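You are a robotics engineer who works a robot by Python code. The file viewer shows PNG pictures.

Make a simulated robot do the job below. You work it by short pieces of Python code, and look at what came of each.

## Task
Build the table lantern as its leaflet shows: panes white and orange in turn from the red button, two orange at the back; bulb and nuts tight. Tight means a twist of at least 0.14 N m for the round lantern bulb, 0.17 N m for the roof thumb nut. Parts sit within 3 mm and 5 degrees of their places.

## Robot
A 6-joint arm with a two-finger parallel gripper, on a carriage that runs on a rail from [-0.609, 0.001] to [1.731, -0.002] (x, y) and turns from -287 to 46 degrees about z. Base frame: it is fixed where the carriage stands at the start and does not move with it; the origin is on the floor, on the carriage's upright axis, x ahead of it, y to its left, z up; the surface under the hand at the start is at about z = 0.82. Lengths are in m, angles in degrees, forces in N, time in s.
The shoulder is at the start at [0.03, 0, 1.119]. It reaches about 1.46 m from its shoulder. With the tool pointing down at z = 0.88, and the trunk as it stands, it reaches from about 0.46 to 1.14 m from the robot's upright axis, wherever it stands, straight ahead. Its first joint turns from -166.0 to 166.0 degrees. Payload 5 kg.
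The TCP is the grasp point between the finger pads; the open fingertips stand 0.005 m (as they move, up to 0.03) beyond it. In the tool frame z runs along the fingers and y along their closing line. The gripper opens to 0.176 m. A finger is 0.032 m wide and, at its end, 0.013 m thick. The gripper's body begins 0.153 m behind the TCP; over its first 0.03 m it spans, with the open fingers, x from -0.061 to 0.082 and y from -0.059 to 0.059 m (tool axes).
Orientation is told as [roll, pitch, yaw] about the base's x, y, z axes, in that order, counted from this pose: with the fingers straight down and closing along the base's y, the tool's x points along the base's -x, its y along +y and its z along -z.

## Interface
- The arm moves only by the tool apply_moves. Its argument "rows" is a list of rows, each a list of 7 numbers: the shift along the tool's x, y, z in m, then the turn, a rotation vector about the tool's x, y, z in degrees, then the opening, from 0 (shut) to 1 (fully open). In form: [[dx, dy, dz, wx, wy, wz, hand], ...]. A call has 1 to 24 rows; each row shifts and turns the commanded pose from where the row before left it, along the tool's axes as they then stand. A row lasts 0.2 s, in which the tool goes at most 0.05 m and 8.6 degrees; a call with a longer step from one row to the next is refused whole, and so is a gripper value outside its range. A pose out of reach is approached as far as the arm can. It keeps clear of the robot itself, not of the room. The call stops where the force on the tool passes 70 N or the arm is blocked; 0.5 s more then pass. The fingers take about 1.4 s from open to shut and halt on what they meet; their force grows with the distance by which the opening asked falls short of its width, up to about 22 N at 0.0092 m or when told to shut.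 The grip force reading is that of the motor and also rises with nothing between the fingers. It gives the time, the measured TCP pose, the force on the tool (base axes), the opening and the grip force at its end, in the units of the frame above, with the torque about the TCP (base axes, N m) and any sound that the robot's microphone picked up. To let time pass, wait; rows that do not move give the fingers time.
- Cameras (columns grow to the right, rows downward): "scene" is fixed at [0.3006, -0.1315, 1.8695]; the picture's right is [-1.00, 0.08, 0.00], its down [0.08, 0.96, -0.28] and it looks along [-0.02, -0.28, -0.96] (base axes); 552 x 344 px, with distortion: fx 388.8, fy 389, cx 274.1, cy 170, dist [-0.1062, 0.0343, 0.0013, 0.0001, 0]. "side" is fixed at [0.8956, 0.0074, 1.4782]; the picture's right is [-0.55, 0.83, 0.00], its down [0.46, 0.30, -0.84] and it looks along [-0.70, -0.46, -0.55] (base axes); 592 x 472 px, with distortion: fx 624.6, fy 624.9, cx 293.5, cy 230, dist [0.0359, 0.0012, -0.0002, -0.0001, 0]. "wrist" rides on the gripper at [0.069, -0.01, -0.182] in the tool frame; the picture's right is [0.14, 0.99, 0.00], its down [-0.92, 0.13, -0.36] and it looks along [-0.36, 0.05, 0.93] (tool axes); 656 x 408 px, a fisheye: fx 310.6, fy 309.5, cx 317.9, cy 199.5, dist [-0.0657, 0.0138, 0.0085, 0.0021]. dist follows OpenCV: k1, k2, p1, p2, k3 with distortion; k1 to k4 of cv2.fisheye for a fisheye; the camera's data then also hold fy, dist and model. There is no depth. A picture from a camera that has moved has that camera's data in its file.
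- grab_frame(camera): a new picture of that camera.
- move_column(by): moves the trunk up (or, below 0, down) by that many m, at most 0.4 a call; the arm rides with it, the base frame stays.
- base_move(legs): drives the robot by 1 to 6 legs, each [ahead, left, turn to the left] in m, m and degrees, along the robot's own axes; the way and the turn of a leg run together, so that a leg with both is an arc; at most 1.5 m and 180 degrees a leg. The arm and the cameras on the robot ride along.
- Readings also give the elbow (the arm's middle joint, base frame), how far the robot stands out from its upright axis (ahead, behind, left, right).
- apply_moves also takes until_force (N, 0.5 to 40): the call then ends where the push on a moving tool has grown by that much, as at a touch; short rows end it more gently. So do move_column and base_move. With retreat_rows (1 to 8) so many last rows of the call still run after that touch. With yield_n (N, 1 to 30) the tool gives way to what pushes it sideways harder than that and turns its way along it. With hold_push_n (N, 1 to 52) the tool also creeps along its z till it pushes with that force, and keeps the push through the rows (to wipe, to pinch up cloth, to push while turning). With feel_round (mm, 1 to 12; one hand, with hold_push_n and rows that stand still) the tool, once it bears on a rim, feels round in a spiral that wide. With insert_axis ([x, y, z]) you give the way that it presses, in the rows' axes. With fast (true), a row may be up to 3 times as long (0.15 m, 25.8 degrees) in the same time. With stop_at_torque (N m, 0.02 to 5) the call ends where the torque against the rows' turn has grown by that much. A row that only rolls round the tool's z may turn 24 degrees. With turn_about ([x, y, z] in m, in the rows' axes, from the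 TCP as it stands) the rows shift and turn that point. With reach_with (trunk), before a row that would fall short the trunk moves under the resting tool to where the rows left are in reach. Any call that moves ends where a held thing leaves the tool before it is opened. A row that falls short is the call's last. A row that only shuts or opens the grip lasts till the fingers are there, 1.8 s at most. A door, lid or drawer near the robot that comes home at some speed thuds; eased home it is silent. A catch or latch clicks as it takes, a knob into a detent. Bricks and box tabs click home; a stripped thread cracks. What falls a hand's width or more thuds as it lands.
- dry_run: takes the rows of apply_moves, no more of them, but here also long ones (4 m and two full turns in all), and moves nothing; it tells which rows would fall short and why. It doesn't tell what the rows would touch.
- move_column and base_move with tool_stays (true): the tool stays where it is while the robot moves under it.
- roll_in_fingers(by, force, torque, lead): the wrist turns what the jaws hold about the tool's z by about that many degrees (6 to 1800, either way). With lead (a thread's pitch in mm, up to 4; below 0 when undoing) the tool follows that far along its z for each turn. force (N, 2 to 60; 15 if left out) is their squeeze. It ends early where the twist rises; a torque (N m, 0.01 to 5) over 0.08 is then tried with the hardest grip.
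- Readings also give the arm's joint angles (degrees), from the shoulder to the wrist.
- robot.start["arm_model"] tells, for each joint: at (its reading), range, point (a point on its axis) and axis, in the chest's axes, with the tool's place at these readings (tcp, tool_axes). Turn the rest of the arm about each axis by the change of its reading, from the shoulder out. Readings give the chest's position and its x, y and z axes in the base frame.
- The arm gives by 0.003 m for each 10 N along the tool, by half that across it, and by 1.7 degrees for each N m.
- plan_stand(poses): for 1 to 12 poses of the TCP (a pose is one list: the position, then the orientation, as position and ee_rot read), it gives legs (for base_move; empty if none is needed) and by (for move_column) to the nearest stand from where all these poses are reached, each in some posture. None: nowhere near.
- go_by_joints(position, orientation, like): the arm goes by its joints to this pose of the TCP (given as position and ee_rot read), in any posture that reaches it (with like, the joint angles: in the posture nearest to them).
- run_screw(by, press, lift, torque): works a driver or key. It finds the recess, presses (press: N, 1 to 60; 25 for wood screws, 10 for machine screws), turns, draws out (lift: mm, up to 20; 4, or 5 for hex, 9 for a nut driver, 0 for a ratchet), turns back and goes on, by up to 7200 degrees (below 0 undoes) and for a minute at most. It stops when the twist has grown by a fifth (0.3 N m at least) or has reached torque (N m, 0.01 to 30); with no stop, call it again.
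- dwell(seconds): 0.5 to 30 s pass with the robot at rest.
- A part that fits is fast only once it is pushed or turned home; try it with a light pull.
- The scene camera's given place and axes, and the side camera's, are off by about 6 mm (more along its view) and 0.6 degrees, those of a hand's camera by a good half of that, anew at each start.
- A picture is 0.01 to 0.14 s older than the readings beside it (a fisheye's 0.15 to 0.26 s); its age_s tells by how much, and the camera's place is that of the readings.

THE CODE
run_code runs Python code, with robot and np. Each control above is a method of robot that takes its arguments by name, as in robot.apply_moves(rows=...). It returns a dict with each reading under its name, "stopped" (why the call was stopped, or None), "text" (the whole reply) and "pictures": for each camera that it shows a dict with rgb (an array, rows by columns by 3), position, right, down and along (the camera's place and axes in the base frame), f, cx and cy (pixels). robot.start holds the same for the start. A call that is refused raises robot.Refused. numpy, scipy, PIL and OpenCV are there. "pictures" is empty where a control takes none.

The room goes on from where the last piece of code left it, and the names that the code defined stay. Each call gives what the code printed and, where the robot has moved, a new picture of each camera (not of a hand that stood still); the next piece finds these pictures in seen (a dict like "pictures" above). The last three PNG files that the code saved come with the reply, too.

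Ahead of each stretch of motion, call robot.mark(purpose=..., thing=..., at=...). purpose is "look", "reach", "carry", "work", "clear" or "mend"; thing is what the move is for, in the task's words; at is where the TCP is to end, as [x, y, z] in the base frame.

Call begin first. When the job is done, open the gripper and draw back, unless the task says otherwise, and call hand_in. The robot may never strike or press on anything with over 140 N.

Request:
begin()

```text
The code runs in /workdir/runs/start0.
time: 0.0
position: [0.252, -0.5317, 1.0895]
ee_rot: [0.0, 0.1, 0.0]
contact_force: [-0.2, -0.4, 0.1]
wrist_torque: [0.0, -0.04, 0.02]
gripper_width: 0.1761
grip_force: 0.1
joint angles: [67.3, 15.7, 0.0, 120.6, 0.0, 43.7, -67.3]
elbow: [0.1139, -0.2018, 1.732]
trunk travel left (down, up): [-0.086, 0.264]
robot x, y, heading: [-0.0001, 0.0019, 0.0]
stands out: [1.961, 0.84, 0.319, 0.652]
chest position: [-0.0008, -0.0, 1.1199]
chest axes: [[1.0, 0.0, 0.0], [0.0, 1.0, 0.0], [0.0, 0.0, 1.0]]
at 0 s; pictures: scene, wrist, side
```

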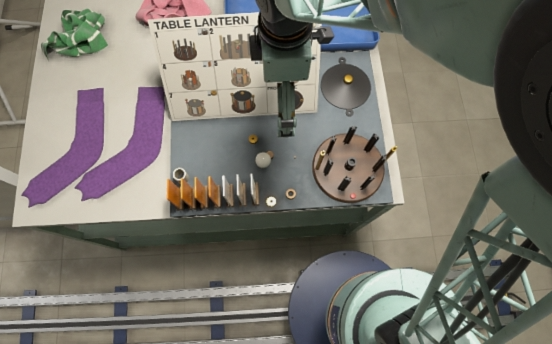

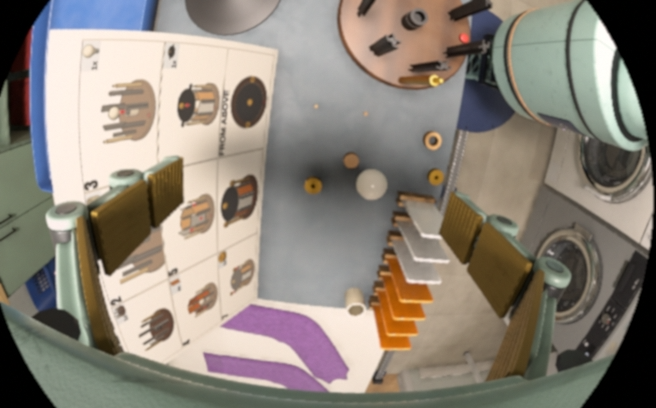

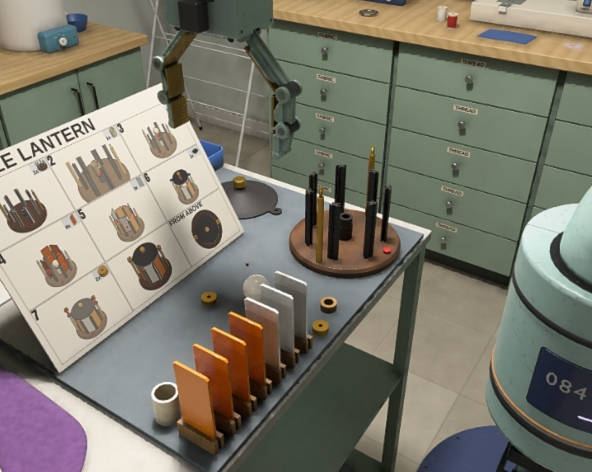

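```python
import cv2, json
from PIL import Image
S=robot.start
print({k:v for k,v in S.items() if k not in('pictures',)})
for c,p in S['pictures'].items():
    print(c,{k:v for k,v in p.items() if k!='rgb'})
def up(p,name,box=None,s=4):
    a=p['rgb'] if isinstance(p,dict) else p
    if box: a=a[box[1]:box[3],box[0]:box[2]]
    a=cv2.resize(np.ascontiguousarray(a),None,fx=s,fy=s,interpolation=cv2.INTER_CUBIC)
    Image.fromarray(a).save(name)
P0=S['pictures']
up(P0['side'],'a.png',(0,80,260,380),5)
up(P0['scene'],'b.png',(140,0,410,230),5)
up(np.rot90(P0['wrist']['rgb'][20:380,40:290],-1),'c.png',None,4)
```

```text
{'stopped': None, 'text': 'time: 0.0\nposition: [0.252, -0.5317, 1.0895]\nee_rot: [0.0, 0.1, 0.0]\ncontact_force: [-0.2, -0.4, 0.1]\nwrist_torque: [0.0, -0.04, 0.02]\ngripper_width: 0.1761\ngrip_force: 0.1\njoint angles: [67.3, 15.7, 0.0, 120.6, 0.0, 43.7, -67.3]\nelbow: [0.1139, -0.2018, 1.732]\ntrunk travel left (down, up): [-0.086, 0.264]\nrobot x, y, heading: [-0.0001, 0.0019, 0.0]\nstands out: [1.961, 0.84, 0.319, 0.652]\nchest position: [-0.0008, -0.0, 1.1199]\nchest axes: [[1.0, 0.0, 0.0], [0.0, 1.0, 0.0], [0.0, 0.0, 1.0]]', 'time': 0.0, 'position': [0.252, -0.5317, 1.0895], 'ee_rot': [0.0, 0.1, 0.0], 'contact_force': [-0.2, -0.4, 0.1], 'wrist_torque': [0.0, -0.04, 0.02], 'gripper_width': 0.1761, 'grip_force': 0.1, 'joint angles': [67.3, 15.7, 0.0, 120.6, 0.0, 43.7, -67.3], 'elbow': [0.1139, -0.2018, 1.732], 'trunk travel left (down, up)': [-0.086, 0.264], 'robot x, y, heading': [-0.0001, 0.0019, 0.0], 'stands out': [1.961, 0.84, 0.319, 0.652], 'chest position': [-0.0008, -0.0, 1.1199], 'chest axes': [[1.0, 0.0, 0.0], [0.0, 1.0, 0.0], [0.0, 0.0, 1.0]], 'arm_model': {'at': [67.28, 15.71, 0.0, 120.6, -0.02, 43.69, -67.26], 'range': [[-164.0, 164.0], [-84.0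, 118.0], [0.0, 0.0], [2.0, 147.0], [-164.0, 164.0], [-115.0, 115.0], [-172.0, 172.0]], 'point': [[0.03, 0.0, -0.178], [0.03, 0.0, 0.0], [0.0504, -0.0487, 0.1876], [0.1146, -0.2022, 0.6132], [0.1674, -0.3281, 0.5354], [0.2527, -0.5319, 0.3041], [0.2527, -0.5319, 0.2341]], 'axis': [[0.0, 0.0, -1.0], [0.9224, 0.3862, 0.0], [0.0, 0.0, 0.0], [0.9224, 0.3862, 0.0], [0.2667, -0.6372, -0.7231], [0.9223, 0.3864, -0.0003], [-0.0003, -0.0001, -1.0]], 'slides': [False, False, False, False, False, False, False], 'tcp': [0.2526, -0.532, -0.0289], 'tool_axes': [[-1.0, 0.0, 0.0003], [0.0, 1.0, -0.0001], [-0.0003, -0.0001, -1.0]]}}
scene {'position': array([ 0.3006, -0.1315,  1.8695]), 'right': array([-0.9969,  0.0788,  0.    ]), 'down': array([ 0.0756,  0.956 , -0.2835]), 'along': array([-0.0224, -0.2827, -0.959 ]), 'f': 388.8, 'cx': 274.1, 'cy': 170.0, 'fy': 389.0, 'dist': array([-1.062e-01,  3.430e-02,  1.300e-03,  1.000e-04,  0.000e+00]), 'model': 'radial', 'age_s': 0.017}
wrist {'position': array([ 0.185 , -0.5419,  1.2717]), 'right': array([-1.376e-01,  9.905e-01, -7.000e-04]), 'down': array([0.923 , 0.1284, 0.3626]), 'along': array([ 0.3593,  0.0492, -0.9319]), 'f': 310.6, 'cx': 317.9, 'cy': 199.5, 'fy': 309.5, 'dist': array([-0.0657,  0.0138,  0.0085,  0.0021]), 'model': 'fisheye', 'age_s': 0.213}
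side {'position': array([0.8956, 0.0074, 1.4782]), 'right': array([-0.5524,  0.8336,  0.    ]), 'down': array([ 0.457 ,  0.3028, -0.8363]), 'along': array([-0.6971, -0.462 , -0.5482]), 'f': 624.6, 'cx': 293.5, 'cy': 230.0, 'fy': 624.9, 'dist': array([ 0.0359,  0.0012, -0.0002, -0.0001,  0.    ]), 'model': 'radial', 'age_s': 0.029}
at 0 s; pictures: a.png, b.png, c.png
```

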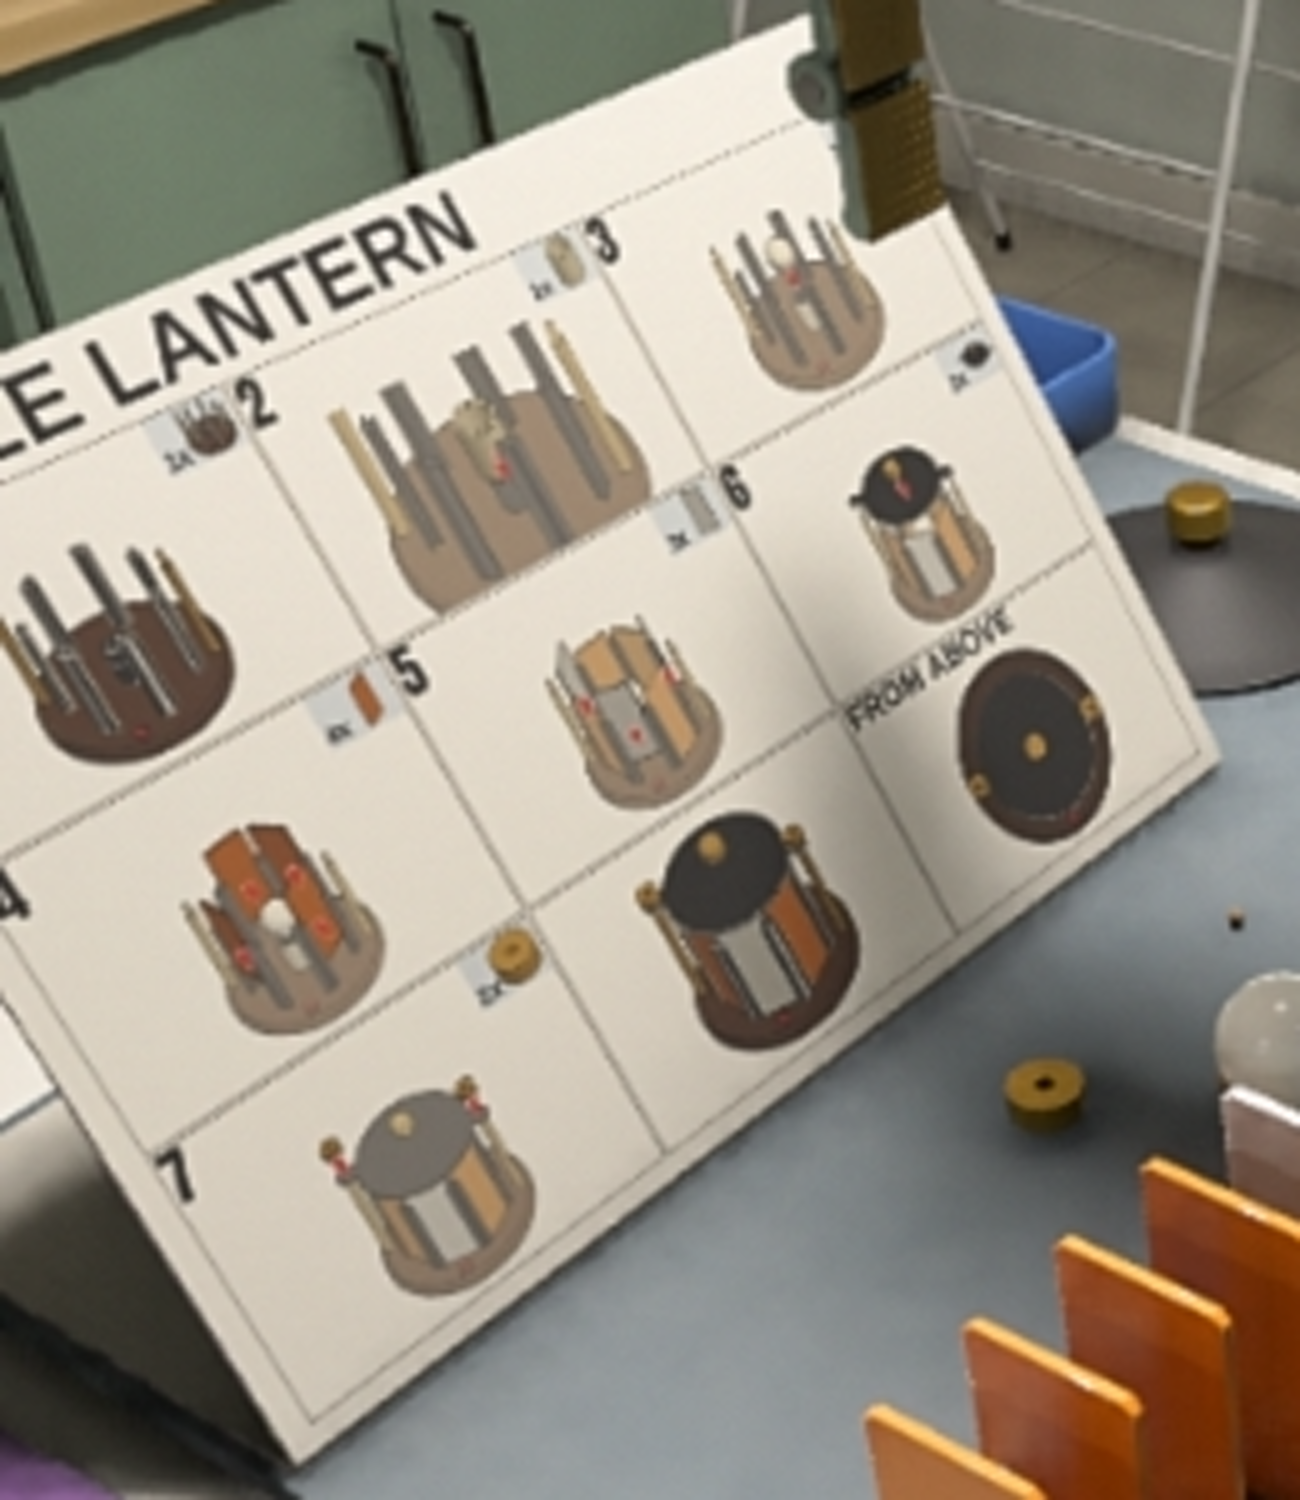

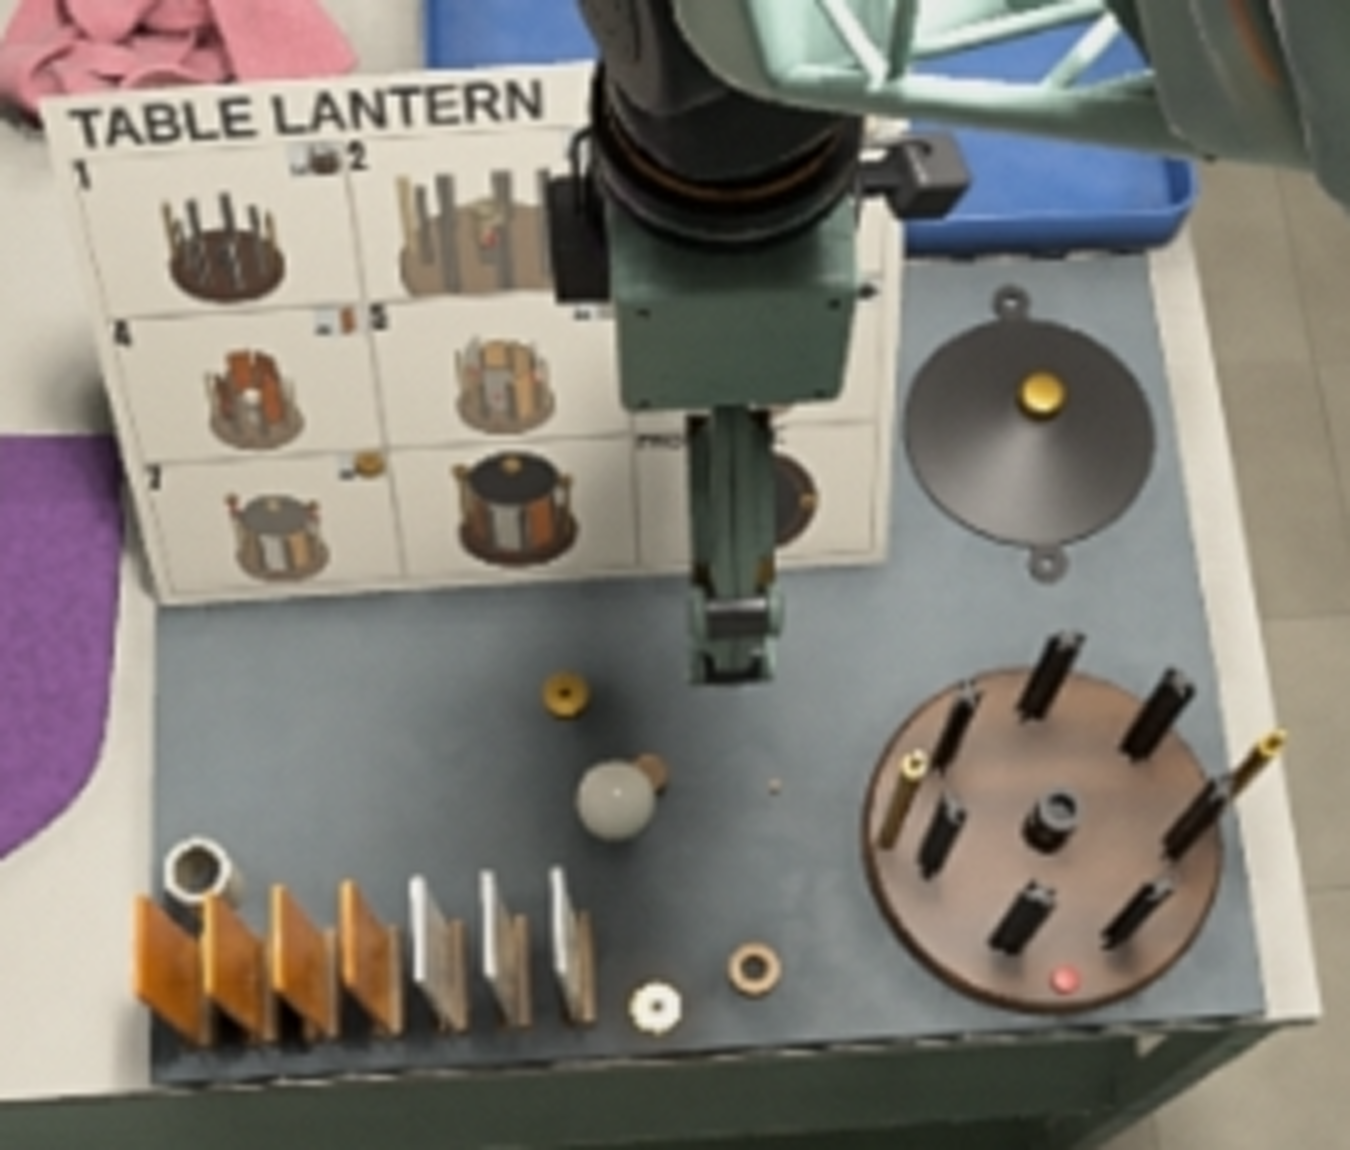

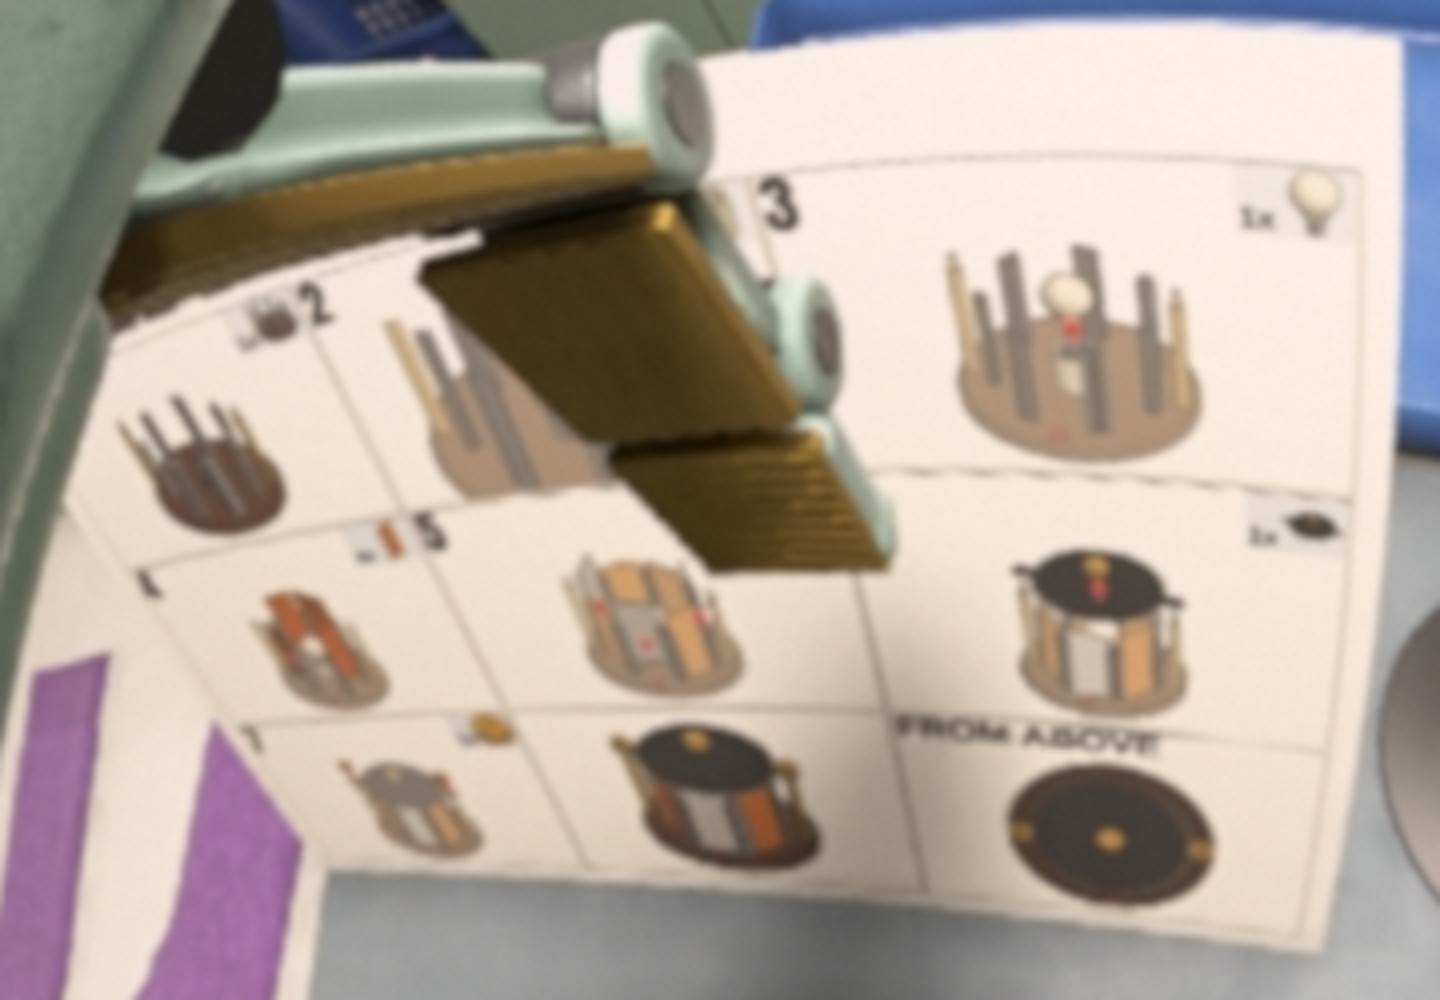

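```python
def grab(c,n=6):
    fs=[robot.grab_frame(camera=c) for i in range(n)]
    ps=[f['pictures'][c] if 'pictures' in f else f for f in fs]
    p=dict(ps[-1]); p['rgb']=np.clip(np.mean([q['rgb'].astype(float) for q in ps],0)+.5,0,255).astype(np.uint8)
    return p
A0={c:grab(c,10) for c in('scene','side','wrist')}
up(A0['side'],'a.png',(270,130,430,290),8)
up(A0['side'],'b.png',(140,250,350,470),6)
up(A0['wrist'],'c.png',(280,0,500,220),6)
```

```text
at 0 s; pictures: a.png, b.png, c.png
```

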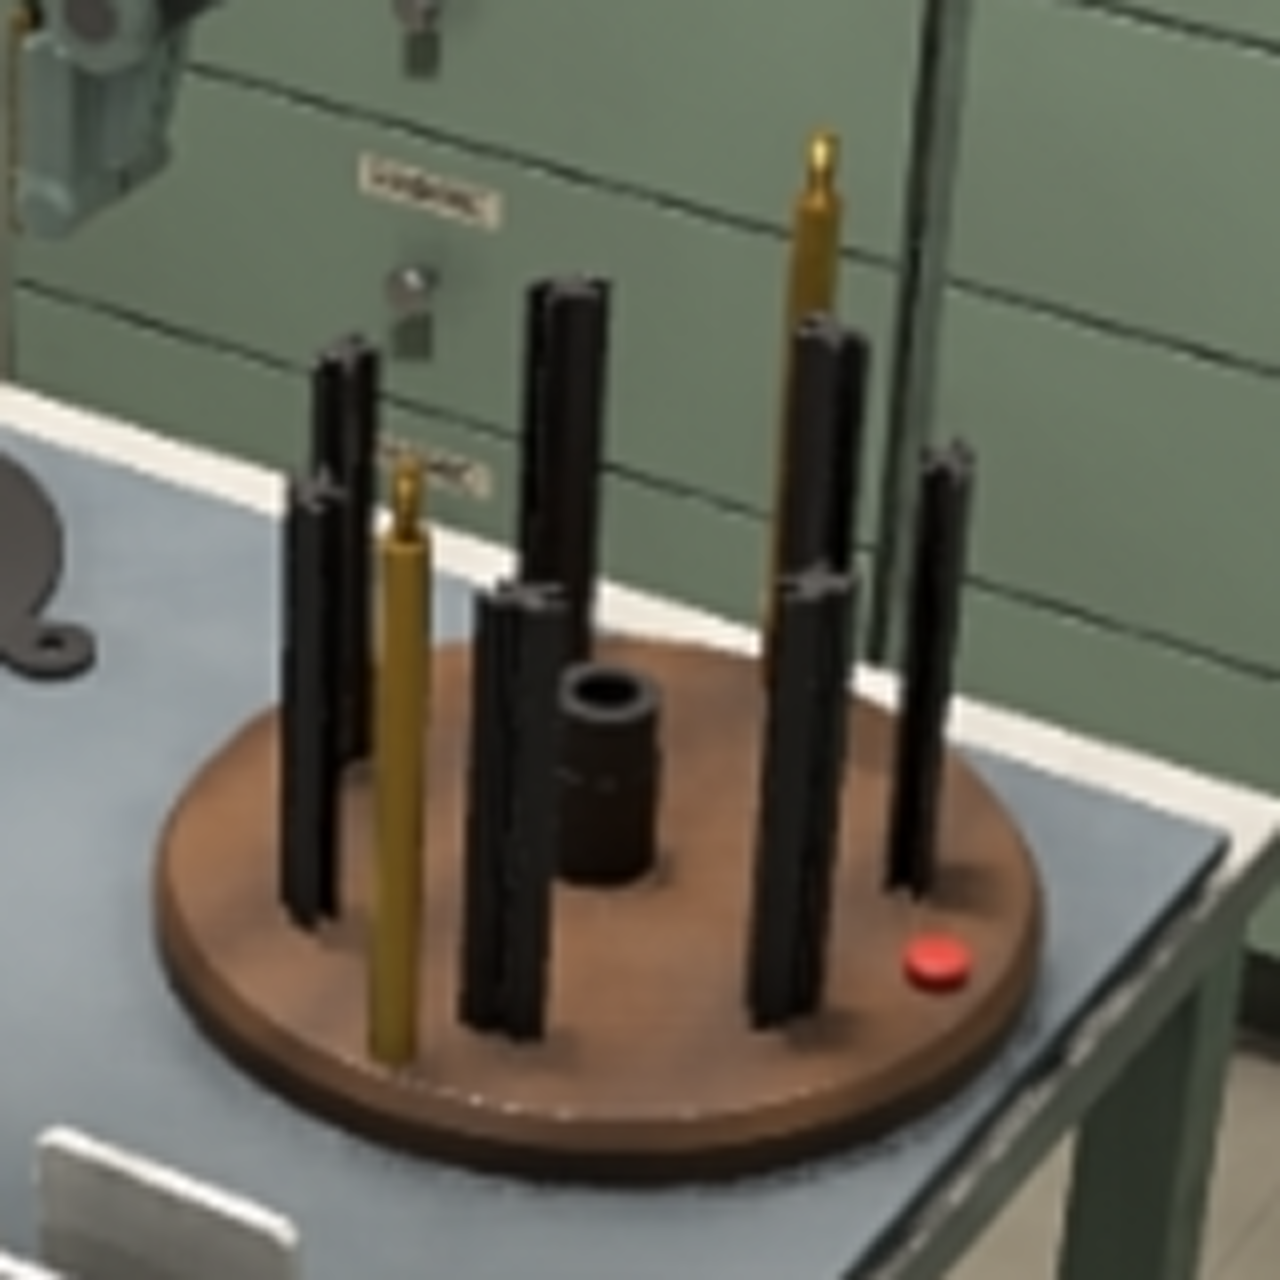

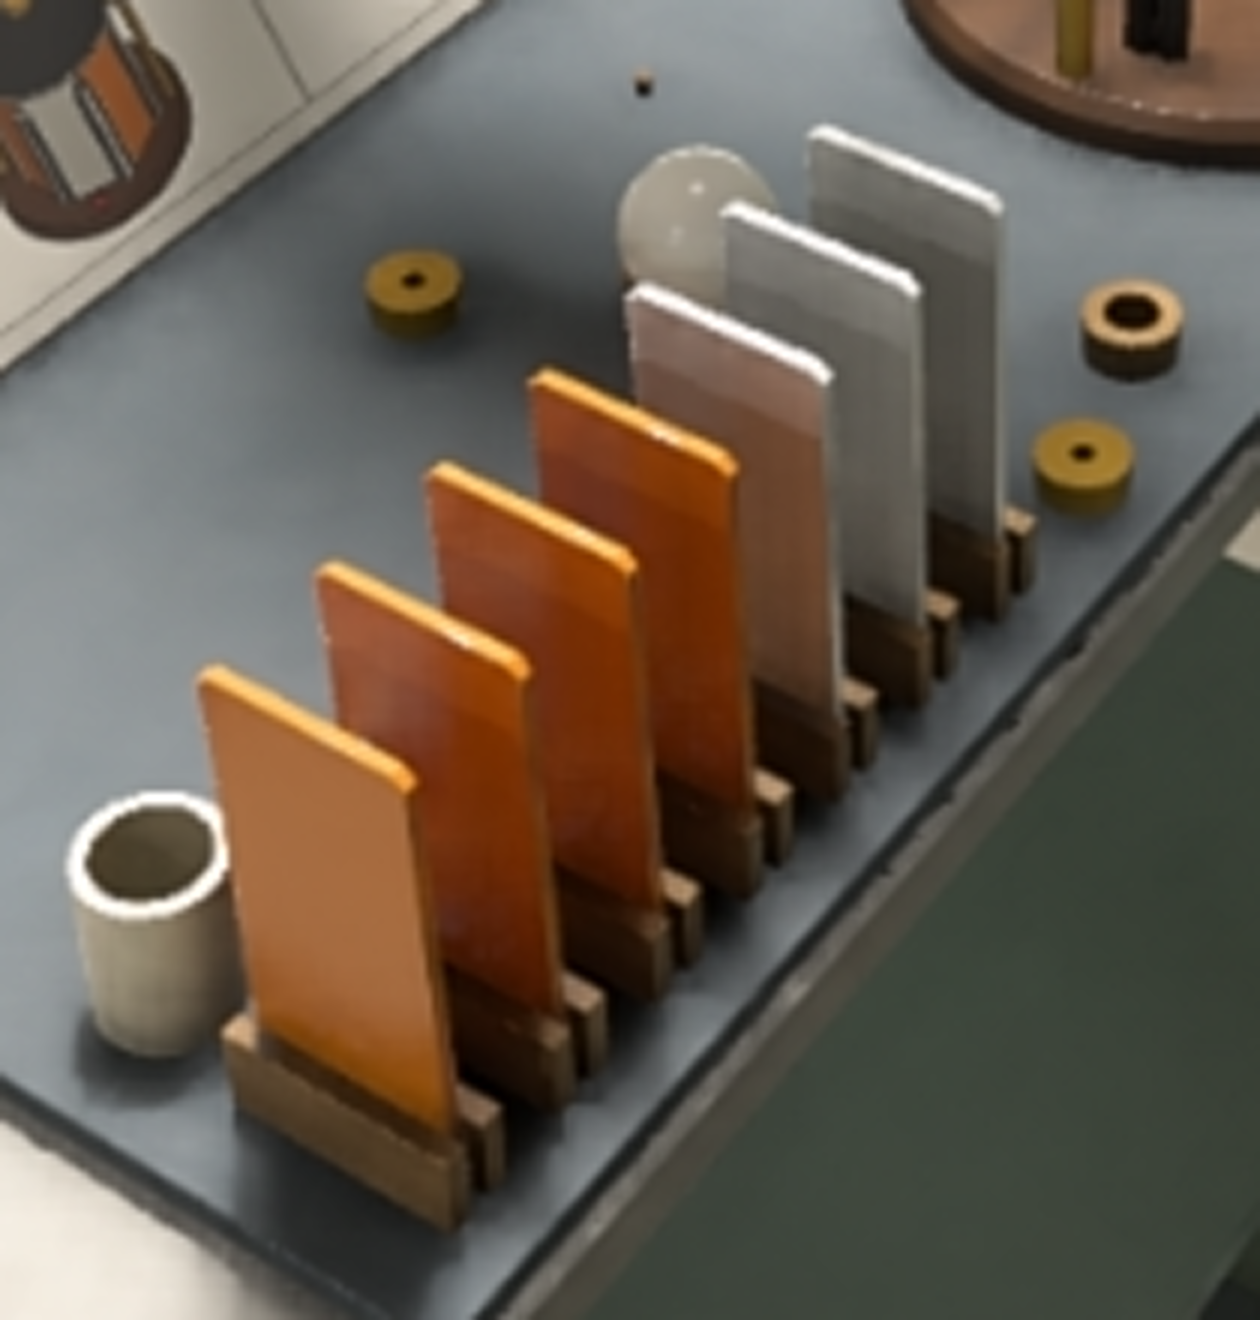

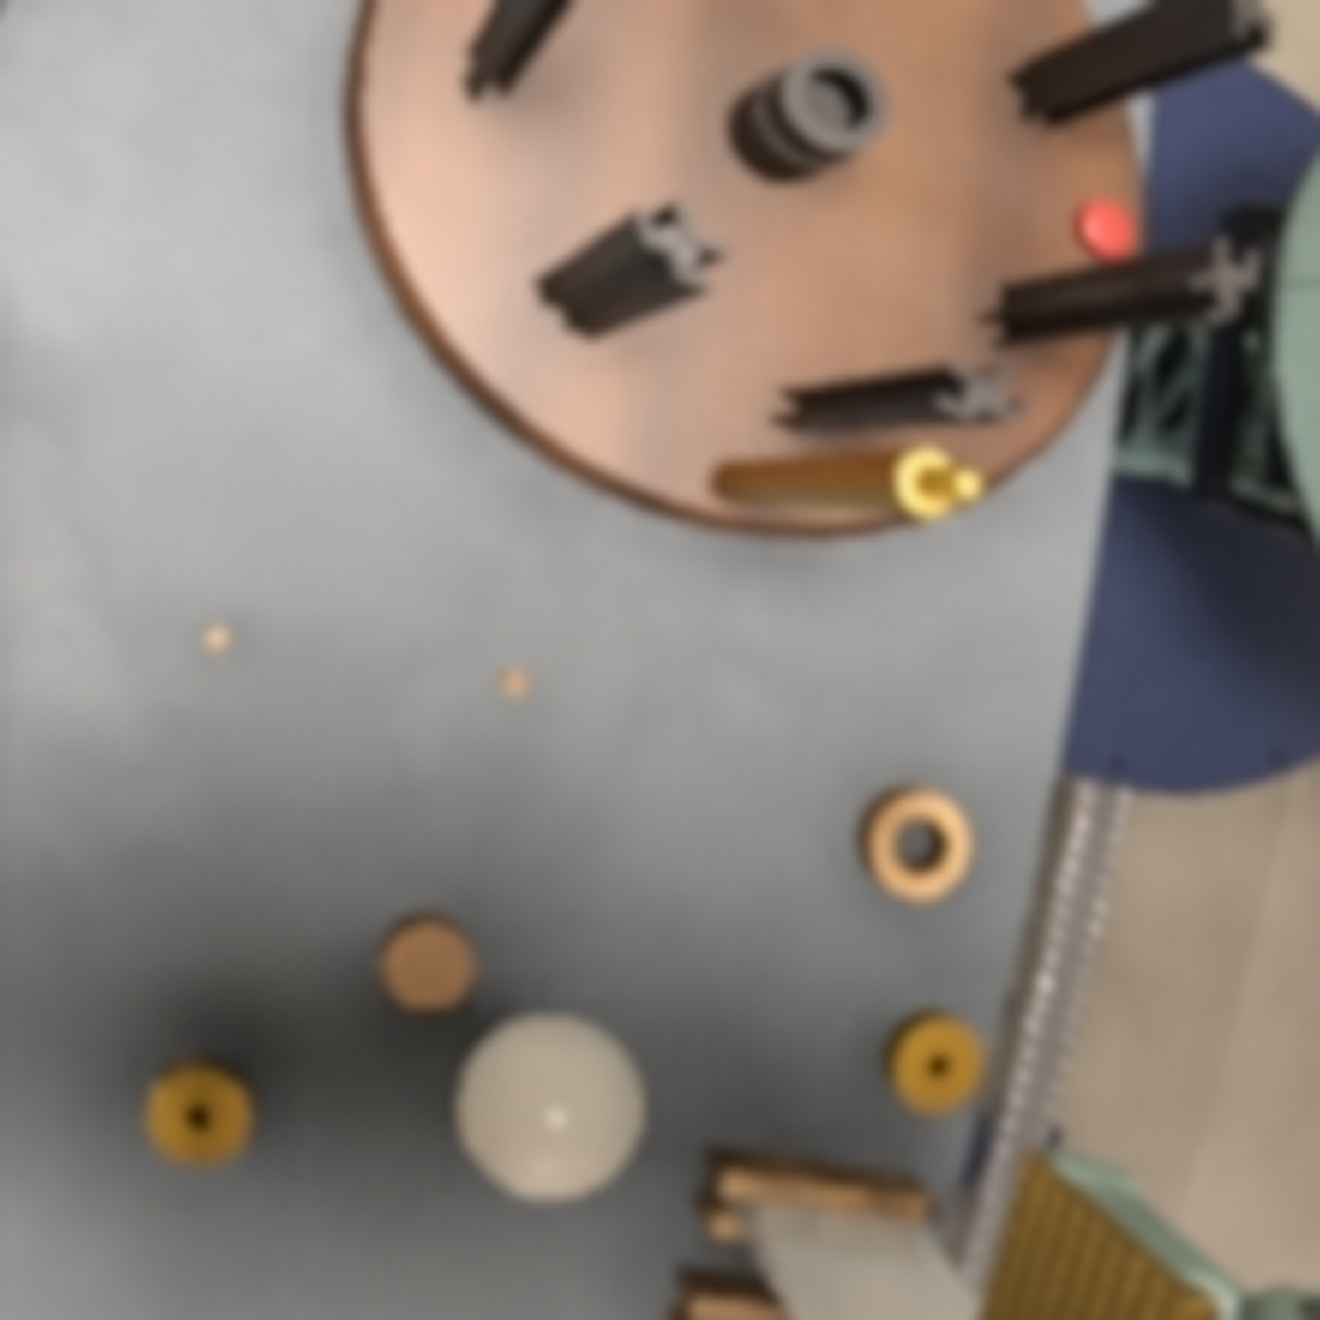

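```python
from scipy.spatial.transform import Rotation as Rot
from scipy.optimize import least_squares
np.set_printoptions(precision=4,suppress=True,linewidth=160)
def camR(p):
    M=np.array([p['right'],p['down'],p['along']],float).T
    U,_,V=np.linalg.svd(M); return U@V
def Kof(p): return np.array([[p['f'],0,p['cx']],[0,p['fy'],p['cy']],[0,0,1.]])
def proj(p,X):
    X=np.atleast_2d(np.array(X,float)); Y=(X-p['position'])@camR(p)
    d=p['dist']
    if p['model']=='fisheye':
        r=np.hypot(Y[:,0],Y[:,1]); th=np.arctan2(r,Y[:,2])
        td=th*(1+d[0]*th**2+d[1]*th**4+d[2]*th**6+d[3]*th**8)
        x=Y[:,0]/np.maximum(r,1e-12)*td; y=Y[:,1]/np.maximum(r,1e-12)*td
    else:
        a=Y[:,0]/Y[:,2]; b=Y[:,1]/Y[:,2]; r2=a*a+b*b
        k=1+d[0]*r2+d[1]*r2**2+d[4]*r2**3
        x=a*k+2*d[2]*a*b+d[3]*(r2+2*a*a); y=b*k+d[2]*(r2+2*b*b)+2*d[3]*a*b
    return np.c_[x*p['f']+p['cx'],y*p['fy']+p['cy']]
def ray(p,uv):
    uv=np.array(uv,float).reshape(-1,1,2)
    if p['model']=='fisheye': n=cv2.fisheye.undistortPoints(uv,Kof(p),np.array(p['dist'],float))
    else: n=cv2.undistortPointsIter(uv,Kof(p),np.array(p['dist'],float),None,None,(3,50,1e-9))
    n=n.reshape(-1,2); d=np.c_[n,np.ones(len(n))]@camR(p).T
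    return d/np.linalg.norm(d,axis=1)[:,None]
def onz(p,uv,z):
    d=ray(p,uv); t=(z-p['position'][2])/d[:,2]; return np.squeeze(p['position']+d*t[:,None])
def tri(obs):
    A=np.zeros((3,3)); b=np.zeros(3)
    for p,uv in obs:
        d=ray(p,uv)[0]; M=np.eye(3)-np.outer(d,d); A+=M; b+=M@p['position']
    X=np.linalg.solve(A,b)
    return X,[np.round(proj(p,X)[0]-uv,1) for p,uv in obs]
def z2(box,s,x,y): return np.array([box[0]+(x+.5)/s-.5,box[1]+(y+.5)/s-.5])
up(A0['scene'],'a.png',(300,115,410,215),12)
up(A0['scene'],'b.png',(160,125,305,220),10)
up(A0['wrist'],'c.png',(325,175,465,365),7)
```

```text
at 0 s; pictures: a.png, b.png, c.png
```

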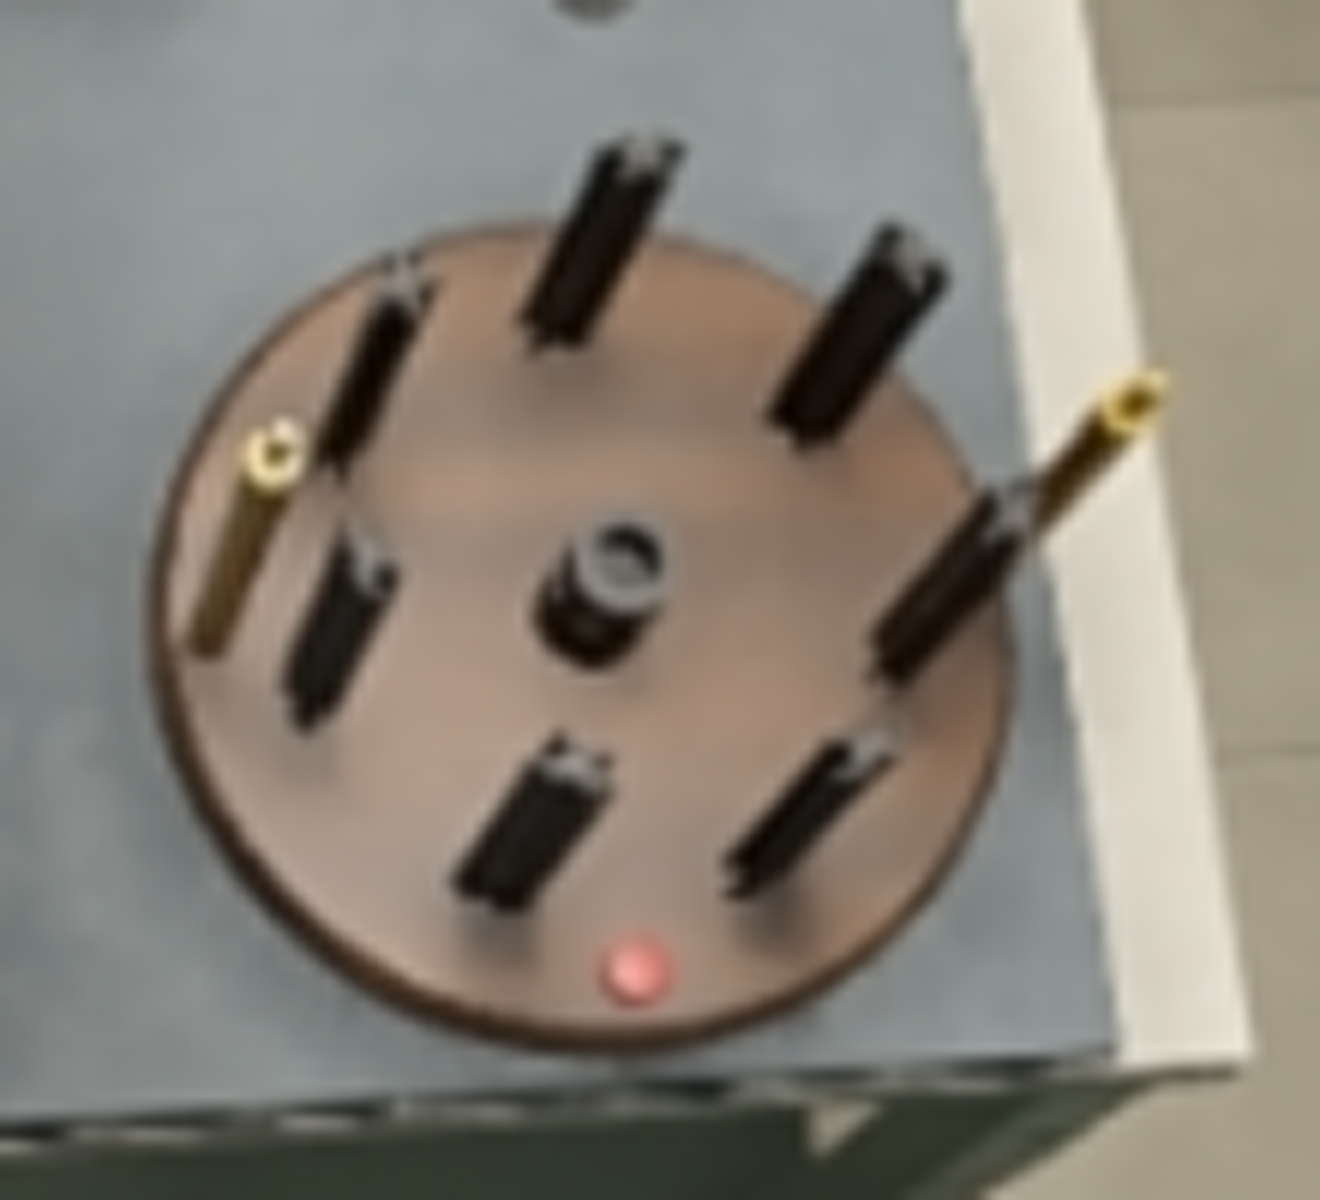

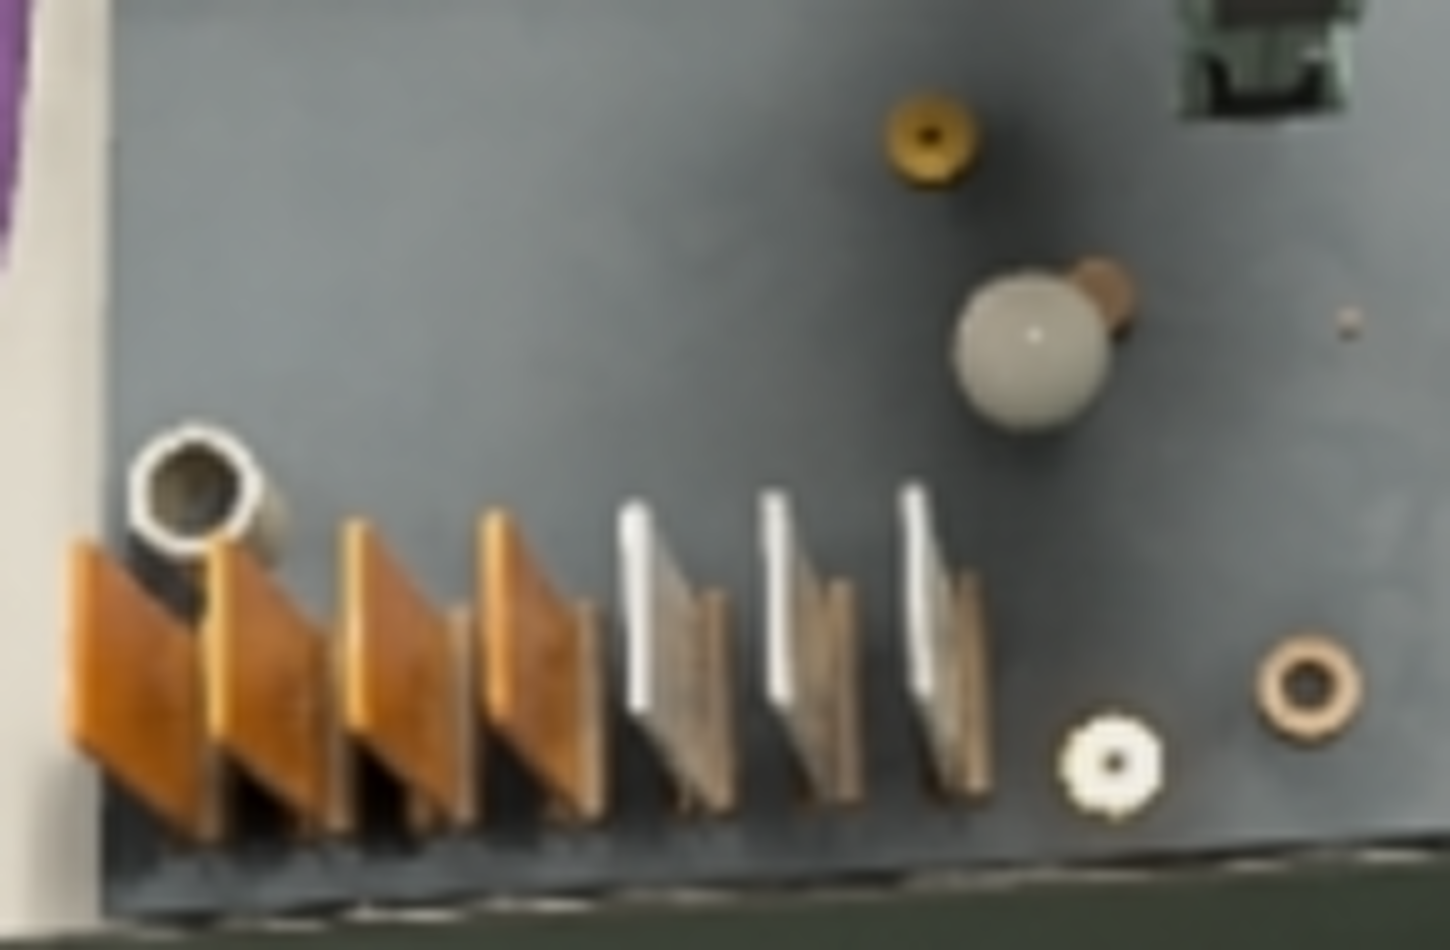

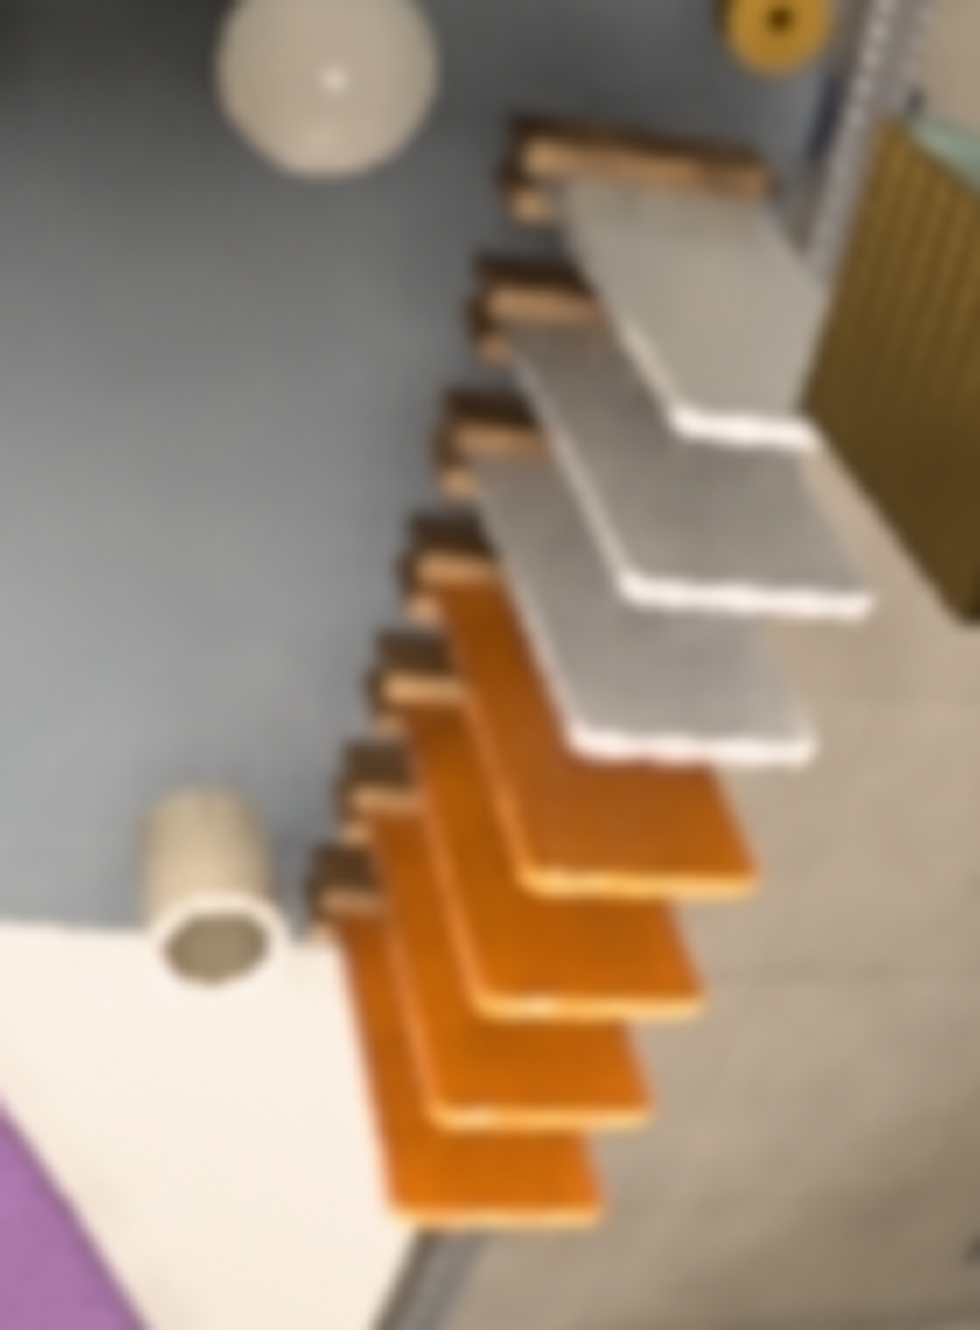

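```python
sa=lambda x,y:z2((270,130),8,x,y); sb=lambda x,y:z2((140,250),6,x,y); sl=lambda x,y:z2((0,80),5,x,y)
wa=lambda x,y:z2((280,0),6,x,y); wb=lambda x,y:z2((325,175),7,x,y)
ca=lambda x,y:z2((300,115),12,x,y); cb=lambda x,y:z2((160,125),10,x,y); cl=lambda x,y:z2((140,0),5,x,y)
O={
'nutA':dict(side=sb(413,280),wrist=wa(198,1117),scene=cb(931,135)),
'nutB':dict(side=sb(1083,453),wrist=wa(938,1066),scene=cb(1114,763)),
'ring':dict(side=sb(1132,312),wrist=wa(921,846),scene=cb(1310,686)),
'pin':dict(side=sb(643,77),wrist=wa(515,682),scene=cb(1350,320)),
'bulb':dict(side=sb(699,226),wrist=wa(550,1107),scene=cb(1032,351)),
'sleeve':dict(side=sb(151,854),wrist=wb(217,946),scene=cb(195,490)),
'red':dict(side=sa(938,957),wrist=wa(1106,227),scene=ca(636,970)),
'sock':dict(side=sa(608,690),wrist=wa(832,101),scene=ca(624,560)),
'rod1tip':dict(side=sa(407,460),wrist=wa(966,483),scene=ca(285,432)),
'rod1sh':dict(side=sa(405,540),wrist=wa(927,483),scene=ca(274,458)),
'rod2tip':dict(side=sa(823,135),scene=ca(1153,383)),
'rod2sh':dict(side=sa(818,203),scene=ca(1130,408)),
'p0':dict(side=sa(818,580),wrist=wa(1228,275),scene=ca(575,762)),
'p1':dict(side=sa(520,594),wrist=wa(982,397),scene=ca(366,558)),
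'p2':dict(side=sa(316,487),wrist=wa(675,245),scene=ca(405,283)),
'p3':dict(side=sa(346,350),scene=ca(643,152)),
'p4':dict(side=sa(570,286),scene=ca(910,257)),
'p5':dict(side=sa(830,328),scene=ca(1012,507)),
'p6':dict(side=sa(948,458),scene=ca(868,748)),
'knob':dict(side=sl(1198,500),scene=cl(1042,394)),
'o1a':dict(side=sb(208,672),wrist=wb(397,1215),scene=cb(82,545)),
'o1b':dict(side=sb(408,775),wrist=wb(600,1215),scene=cb(78,742)),
'o2a':dict(side=sb(327,568),wrist=wb(437,1117),scene=cb(217,537)),
'o2b':dict(side=sb(522,663),wrist=wb(648,1117),scene=cb(218,738)),
'o3a':dict(side=sb(437,468),wrist=wb(480,1005),scene=cb(354,522)),
'o3b':dict(side=sb(629,560),wrist=wb(700,1007),scene=cb(356,728)),
'o4a':dict(side=sb(539,375),wrist=wb(527,880),scene=cb(494,513)),
'o4b':dict(side=sb(732,462),wrist=wb(752,886),scene=cb(498,718)),
'w1a':dict(side=sb(636,290),wrist=wb(575,741),scene=cb(634,503)),
'w1b':dict(side=sb(826,370),wrist=wb(810,750),scene=cb(640,712)),
'w2a':dict(side=sb(729,208),wrist=wb(625,588),scene=cb(774,493)),
'w2b':dict(side=sb(914,283),wrist=wb(868,603),scene=cb(781,703)),
'w3a':dict(side=sb(816,131),wrist=wb(675,421),scene=cb(913,485)),
'w3b':dict(side=sb(997,203),scene=cb(921,695)),
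'leafBR':dict(side=sl(1221,765),scene=cl(886,560)),
'leafBL':dict(side=sl(298,1466),scene=cl(160,604)),
'leafTR':dict(scene=cl(905,45),wrist=np.array([49.5,29.])),
'matc':dict(side=sa(1228,835),scene=ca(1115,1050)),
}
T={}
for k,o in O.items():
    X,e=tri([(A0[c],uv) for c,uv in o.items()]); T[k]=X; print(k,X,list(o),*e)
```

```text
nutA [ 0.3287 -0.5301  0.8485] ['side', 'wrist', 'scene'] [-0.2  0. ] [-0.1  0.4] [0.3 0.1]
nutB [ 0.2896 -0.3474  0.8484] ['side', 'wrist', 'scene'] [-0.4  0.5] [0.  1.2] [ 0.9 -0.1]
ring [ 0.2354 -0.3651  0.8476] ['side', 'wrist', 'scene'] [-0.1  0.6] [0.1 1.2] [ 0.8 -0.3]
pin [ 0.225  -0.4851  0.8635] ['side', 'wrist', 'scene'] [22.5  3. ] [-8.9  8. ] [-3.2 -7.9]
bulb [ 0.3041 -0.4535  0.8832] ['side', 'wrist', 'scene'] [-0.3  0.4] [0.2 0.8] [ 0.5 -0.1]
sleeve [ 0.5294 -0.4312  0.8769] ['side', 'wrist', 'scene'] [-1.3 -0.5] [-0.8  0.6] [0.8 1.1]
red [ 0.0704 -0.3456  0.8579] ['side', 'wrist', 'scene'] [0.3 1. ] [0.9 1.7] [ 1.  -1.2]
sock [ 0.0703 -0.4298  0.8963] ['side', 'wrist', 'scene'] [0.1 1.1] [1.7 1. ] [ 0.6 -1.3]
rod1tip [ 0.1582 -0.4299  0.996 ] ['side', 'wrist', 'scene'] [0.3 0.8] [0.8 1.2] [ 0.5 -0.8]
rod1sh [ 0.1583 -0.43    0.9783] ['side', 'wrist', 'scene'] [0.2 0.6] [0.5 1.1] [ 0.5 -0.6]
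rod2tip [-0.0152 -0.4268  0.9979] ['side', 'scene'] [1.4 0.4] [-0.5 -1. ]
rod2sh [-0.0157 -0.4272  0.9812] ['side', 'scene'] [1.3 0.3] [-0.4 -0.9]
p0 [ 0.1001 -0.3672  0.9604] ['side', 'wrist', 'scene'] [0.2 0.8] [0.6 2.2] [ 1.1 -0.9]
p1 [ 0.1384 -0.4143  0.9602] ['side', 'wrist', 'scene'] [0.4 1. ] [1.1 1.5] [ 0.6 -1.1]
p2 [ 0.1238 -0.4733  0.9598] ['side', 'wrist', 'scene'] [-0.2  0.8] [1.7 0.4] [ 0.3 -0.8]
p3 [ 0.0718 -0.4966  0.9632] ['side', 'scene'] [0.7 0.2] [-0.2 -0.5]
p4 [ 0.0191 -0.4697  0.9635] ['side', 'scene'] [1.2 0.4] [-0.4 -0.8]
p5 [ 0.0065 -0.4123  0.9644] ['side', 'scene'] [0.8 0.2] [-0.3 -0.5]
p6 [ 0.0445 -0.3643  0.9643] ['side', 'scene'] [1.2 0.3] [-0.4 -0.8]
knob [ 0.0446 -0.6828  0.8816] ['side', 'scene'] [1.2 0.5] [-0.4 -0.8]
o1a [ 0.539  -0.3951  0.9576] ['side', 'wrist', 'scene'] [-1.3 -0.6] [-0.8  0.5] [0.7 1. ]
o1b [ 0.5392 -0.3457  0.9583] ['side', 'wrist', 'scene'] [-1.7 -0.3] [-0.7  0.8] [1.  1.1]
o2a [ 0.5055 -0.3949  0.9577] ['side', 'wrist', 'scene'] [-1.5 -0.4] [-0.4  0.5] [0.7 0.9]
o2b [ 0.5054 -0.3453  0.9582] ['side', 'wrist', 'scene'] [-1.2  0.2] [-0.3  0.8] [0.9 0.6]
o3a [ 0.4713 -0.3956  0.958 ] ['side', 'wrist', 'scene'] [-1.7 -0.4] [-0.5  0.7] [0.9 1. ]
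o3b [ 0.4717 -0.3452  0.9581] ['side', 'wrist', 'scene'] [-1.2  0.2] [-0.4  1. ] [1.  0.6]
o4a [ 0.4372 -0.3957  0.958 ] ['side', 'wrist', 'scene'] [-1.4 -0.2] [-0.4  0.7] [0.8 0.8]
o4b [ 0.4375 -0.3453  0.958 ] ['side', 'wrist', 'scene'] [-1.4  0.3] [-0.   0.9] [1.  0.5]
w1a [ 0.4031 -0.3959  0.9575] ['side', 'wrist', 'scene'] [-1.3 -0.2] [-0.3  0.6] [0.7 0.7]
w1b [ 0.4033 -0.3449  0.9578] ['side', 'wrist', 'scene'] [-0.9  0.6] [-0.   1.1] [1.  0.2]
w2a [ 0.3689 -0.396   0.9575] ['side', 'wrist', 'scene'] [-1.3 -0.1] [-0.1  0.6] [0.7 0.6]
w2b [ 0.3692 -0.3449  0.9579] ['side', 'wrist', 'scene'] [-0.6  0.7] [0.  1.3] [1. 0.]
w3a [ 0.3349 -0.396   0.9572] ['side', 'wrist', 'scene'] [-1.3  0.1] [0.3 0.6] [0.7 0.4]
w3b [ 0.3376 -0.3433  0.9612] ['side', 'scene'] [-0.3 -0.1] [0.1 0.2]
leafBR [ 0.1391 -0.6035  0.8374] ['side', 'scene'] [0.5 0.2] [-0.2 -0.3]
leafBL [ 0.5599 -0.6063  0.8378] ['side', 'scene'] [-1.8 -0.6] [0.5 0.7]
leafTR [ 0.1406 -0.7509  1.1034] ['scene', 'wrist'] [-0.3  0. ] [ 0.1 -1.1]
matc [-0.0367 -0.3214  0.8403] ['side', 'scene'] [1.3 0.3] [-0.4 -0.8]
at 0 s; pictures: none, as the robot has not moved
```

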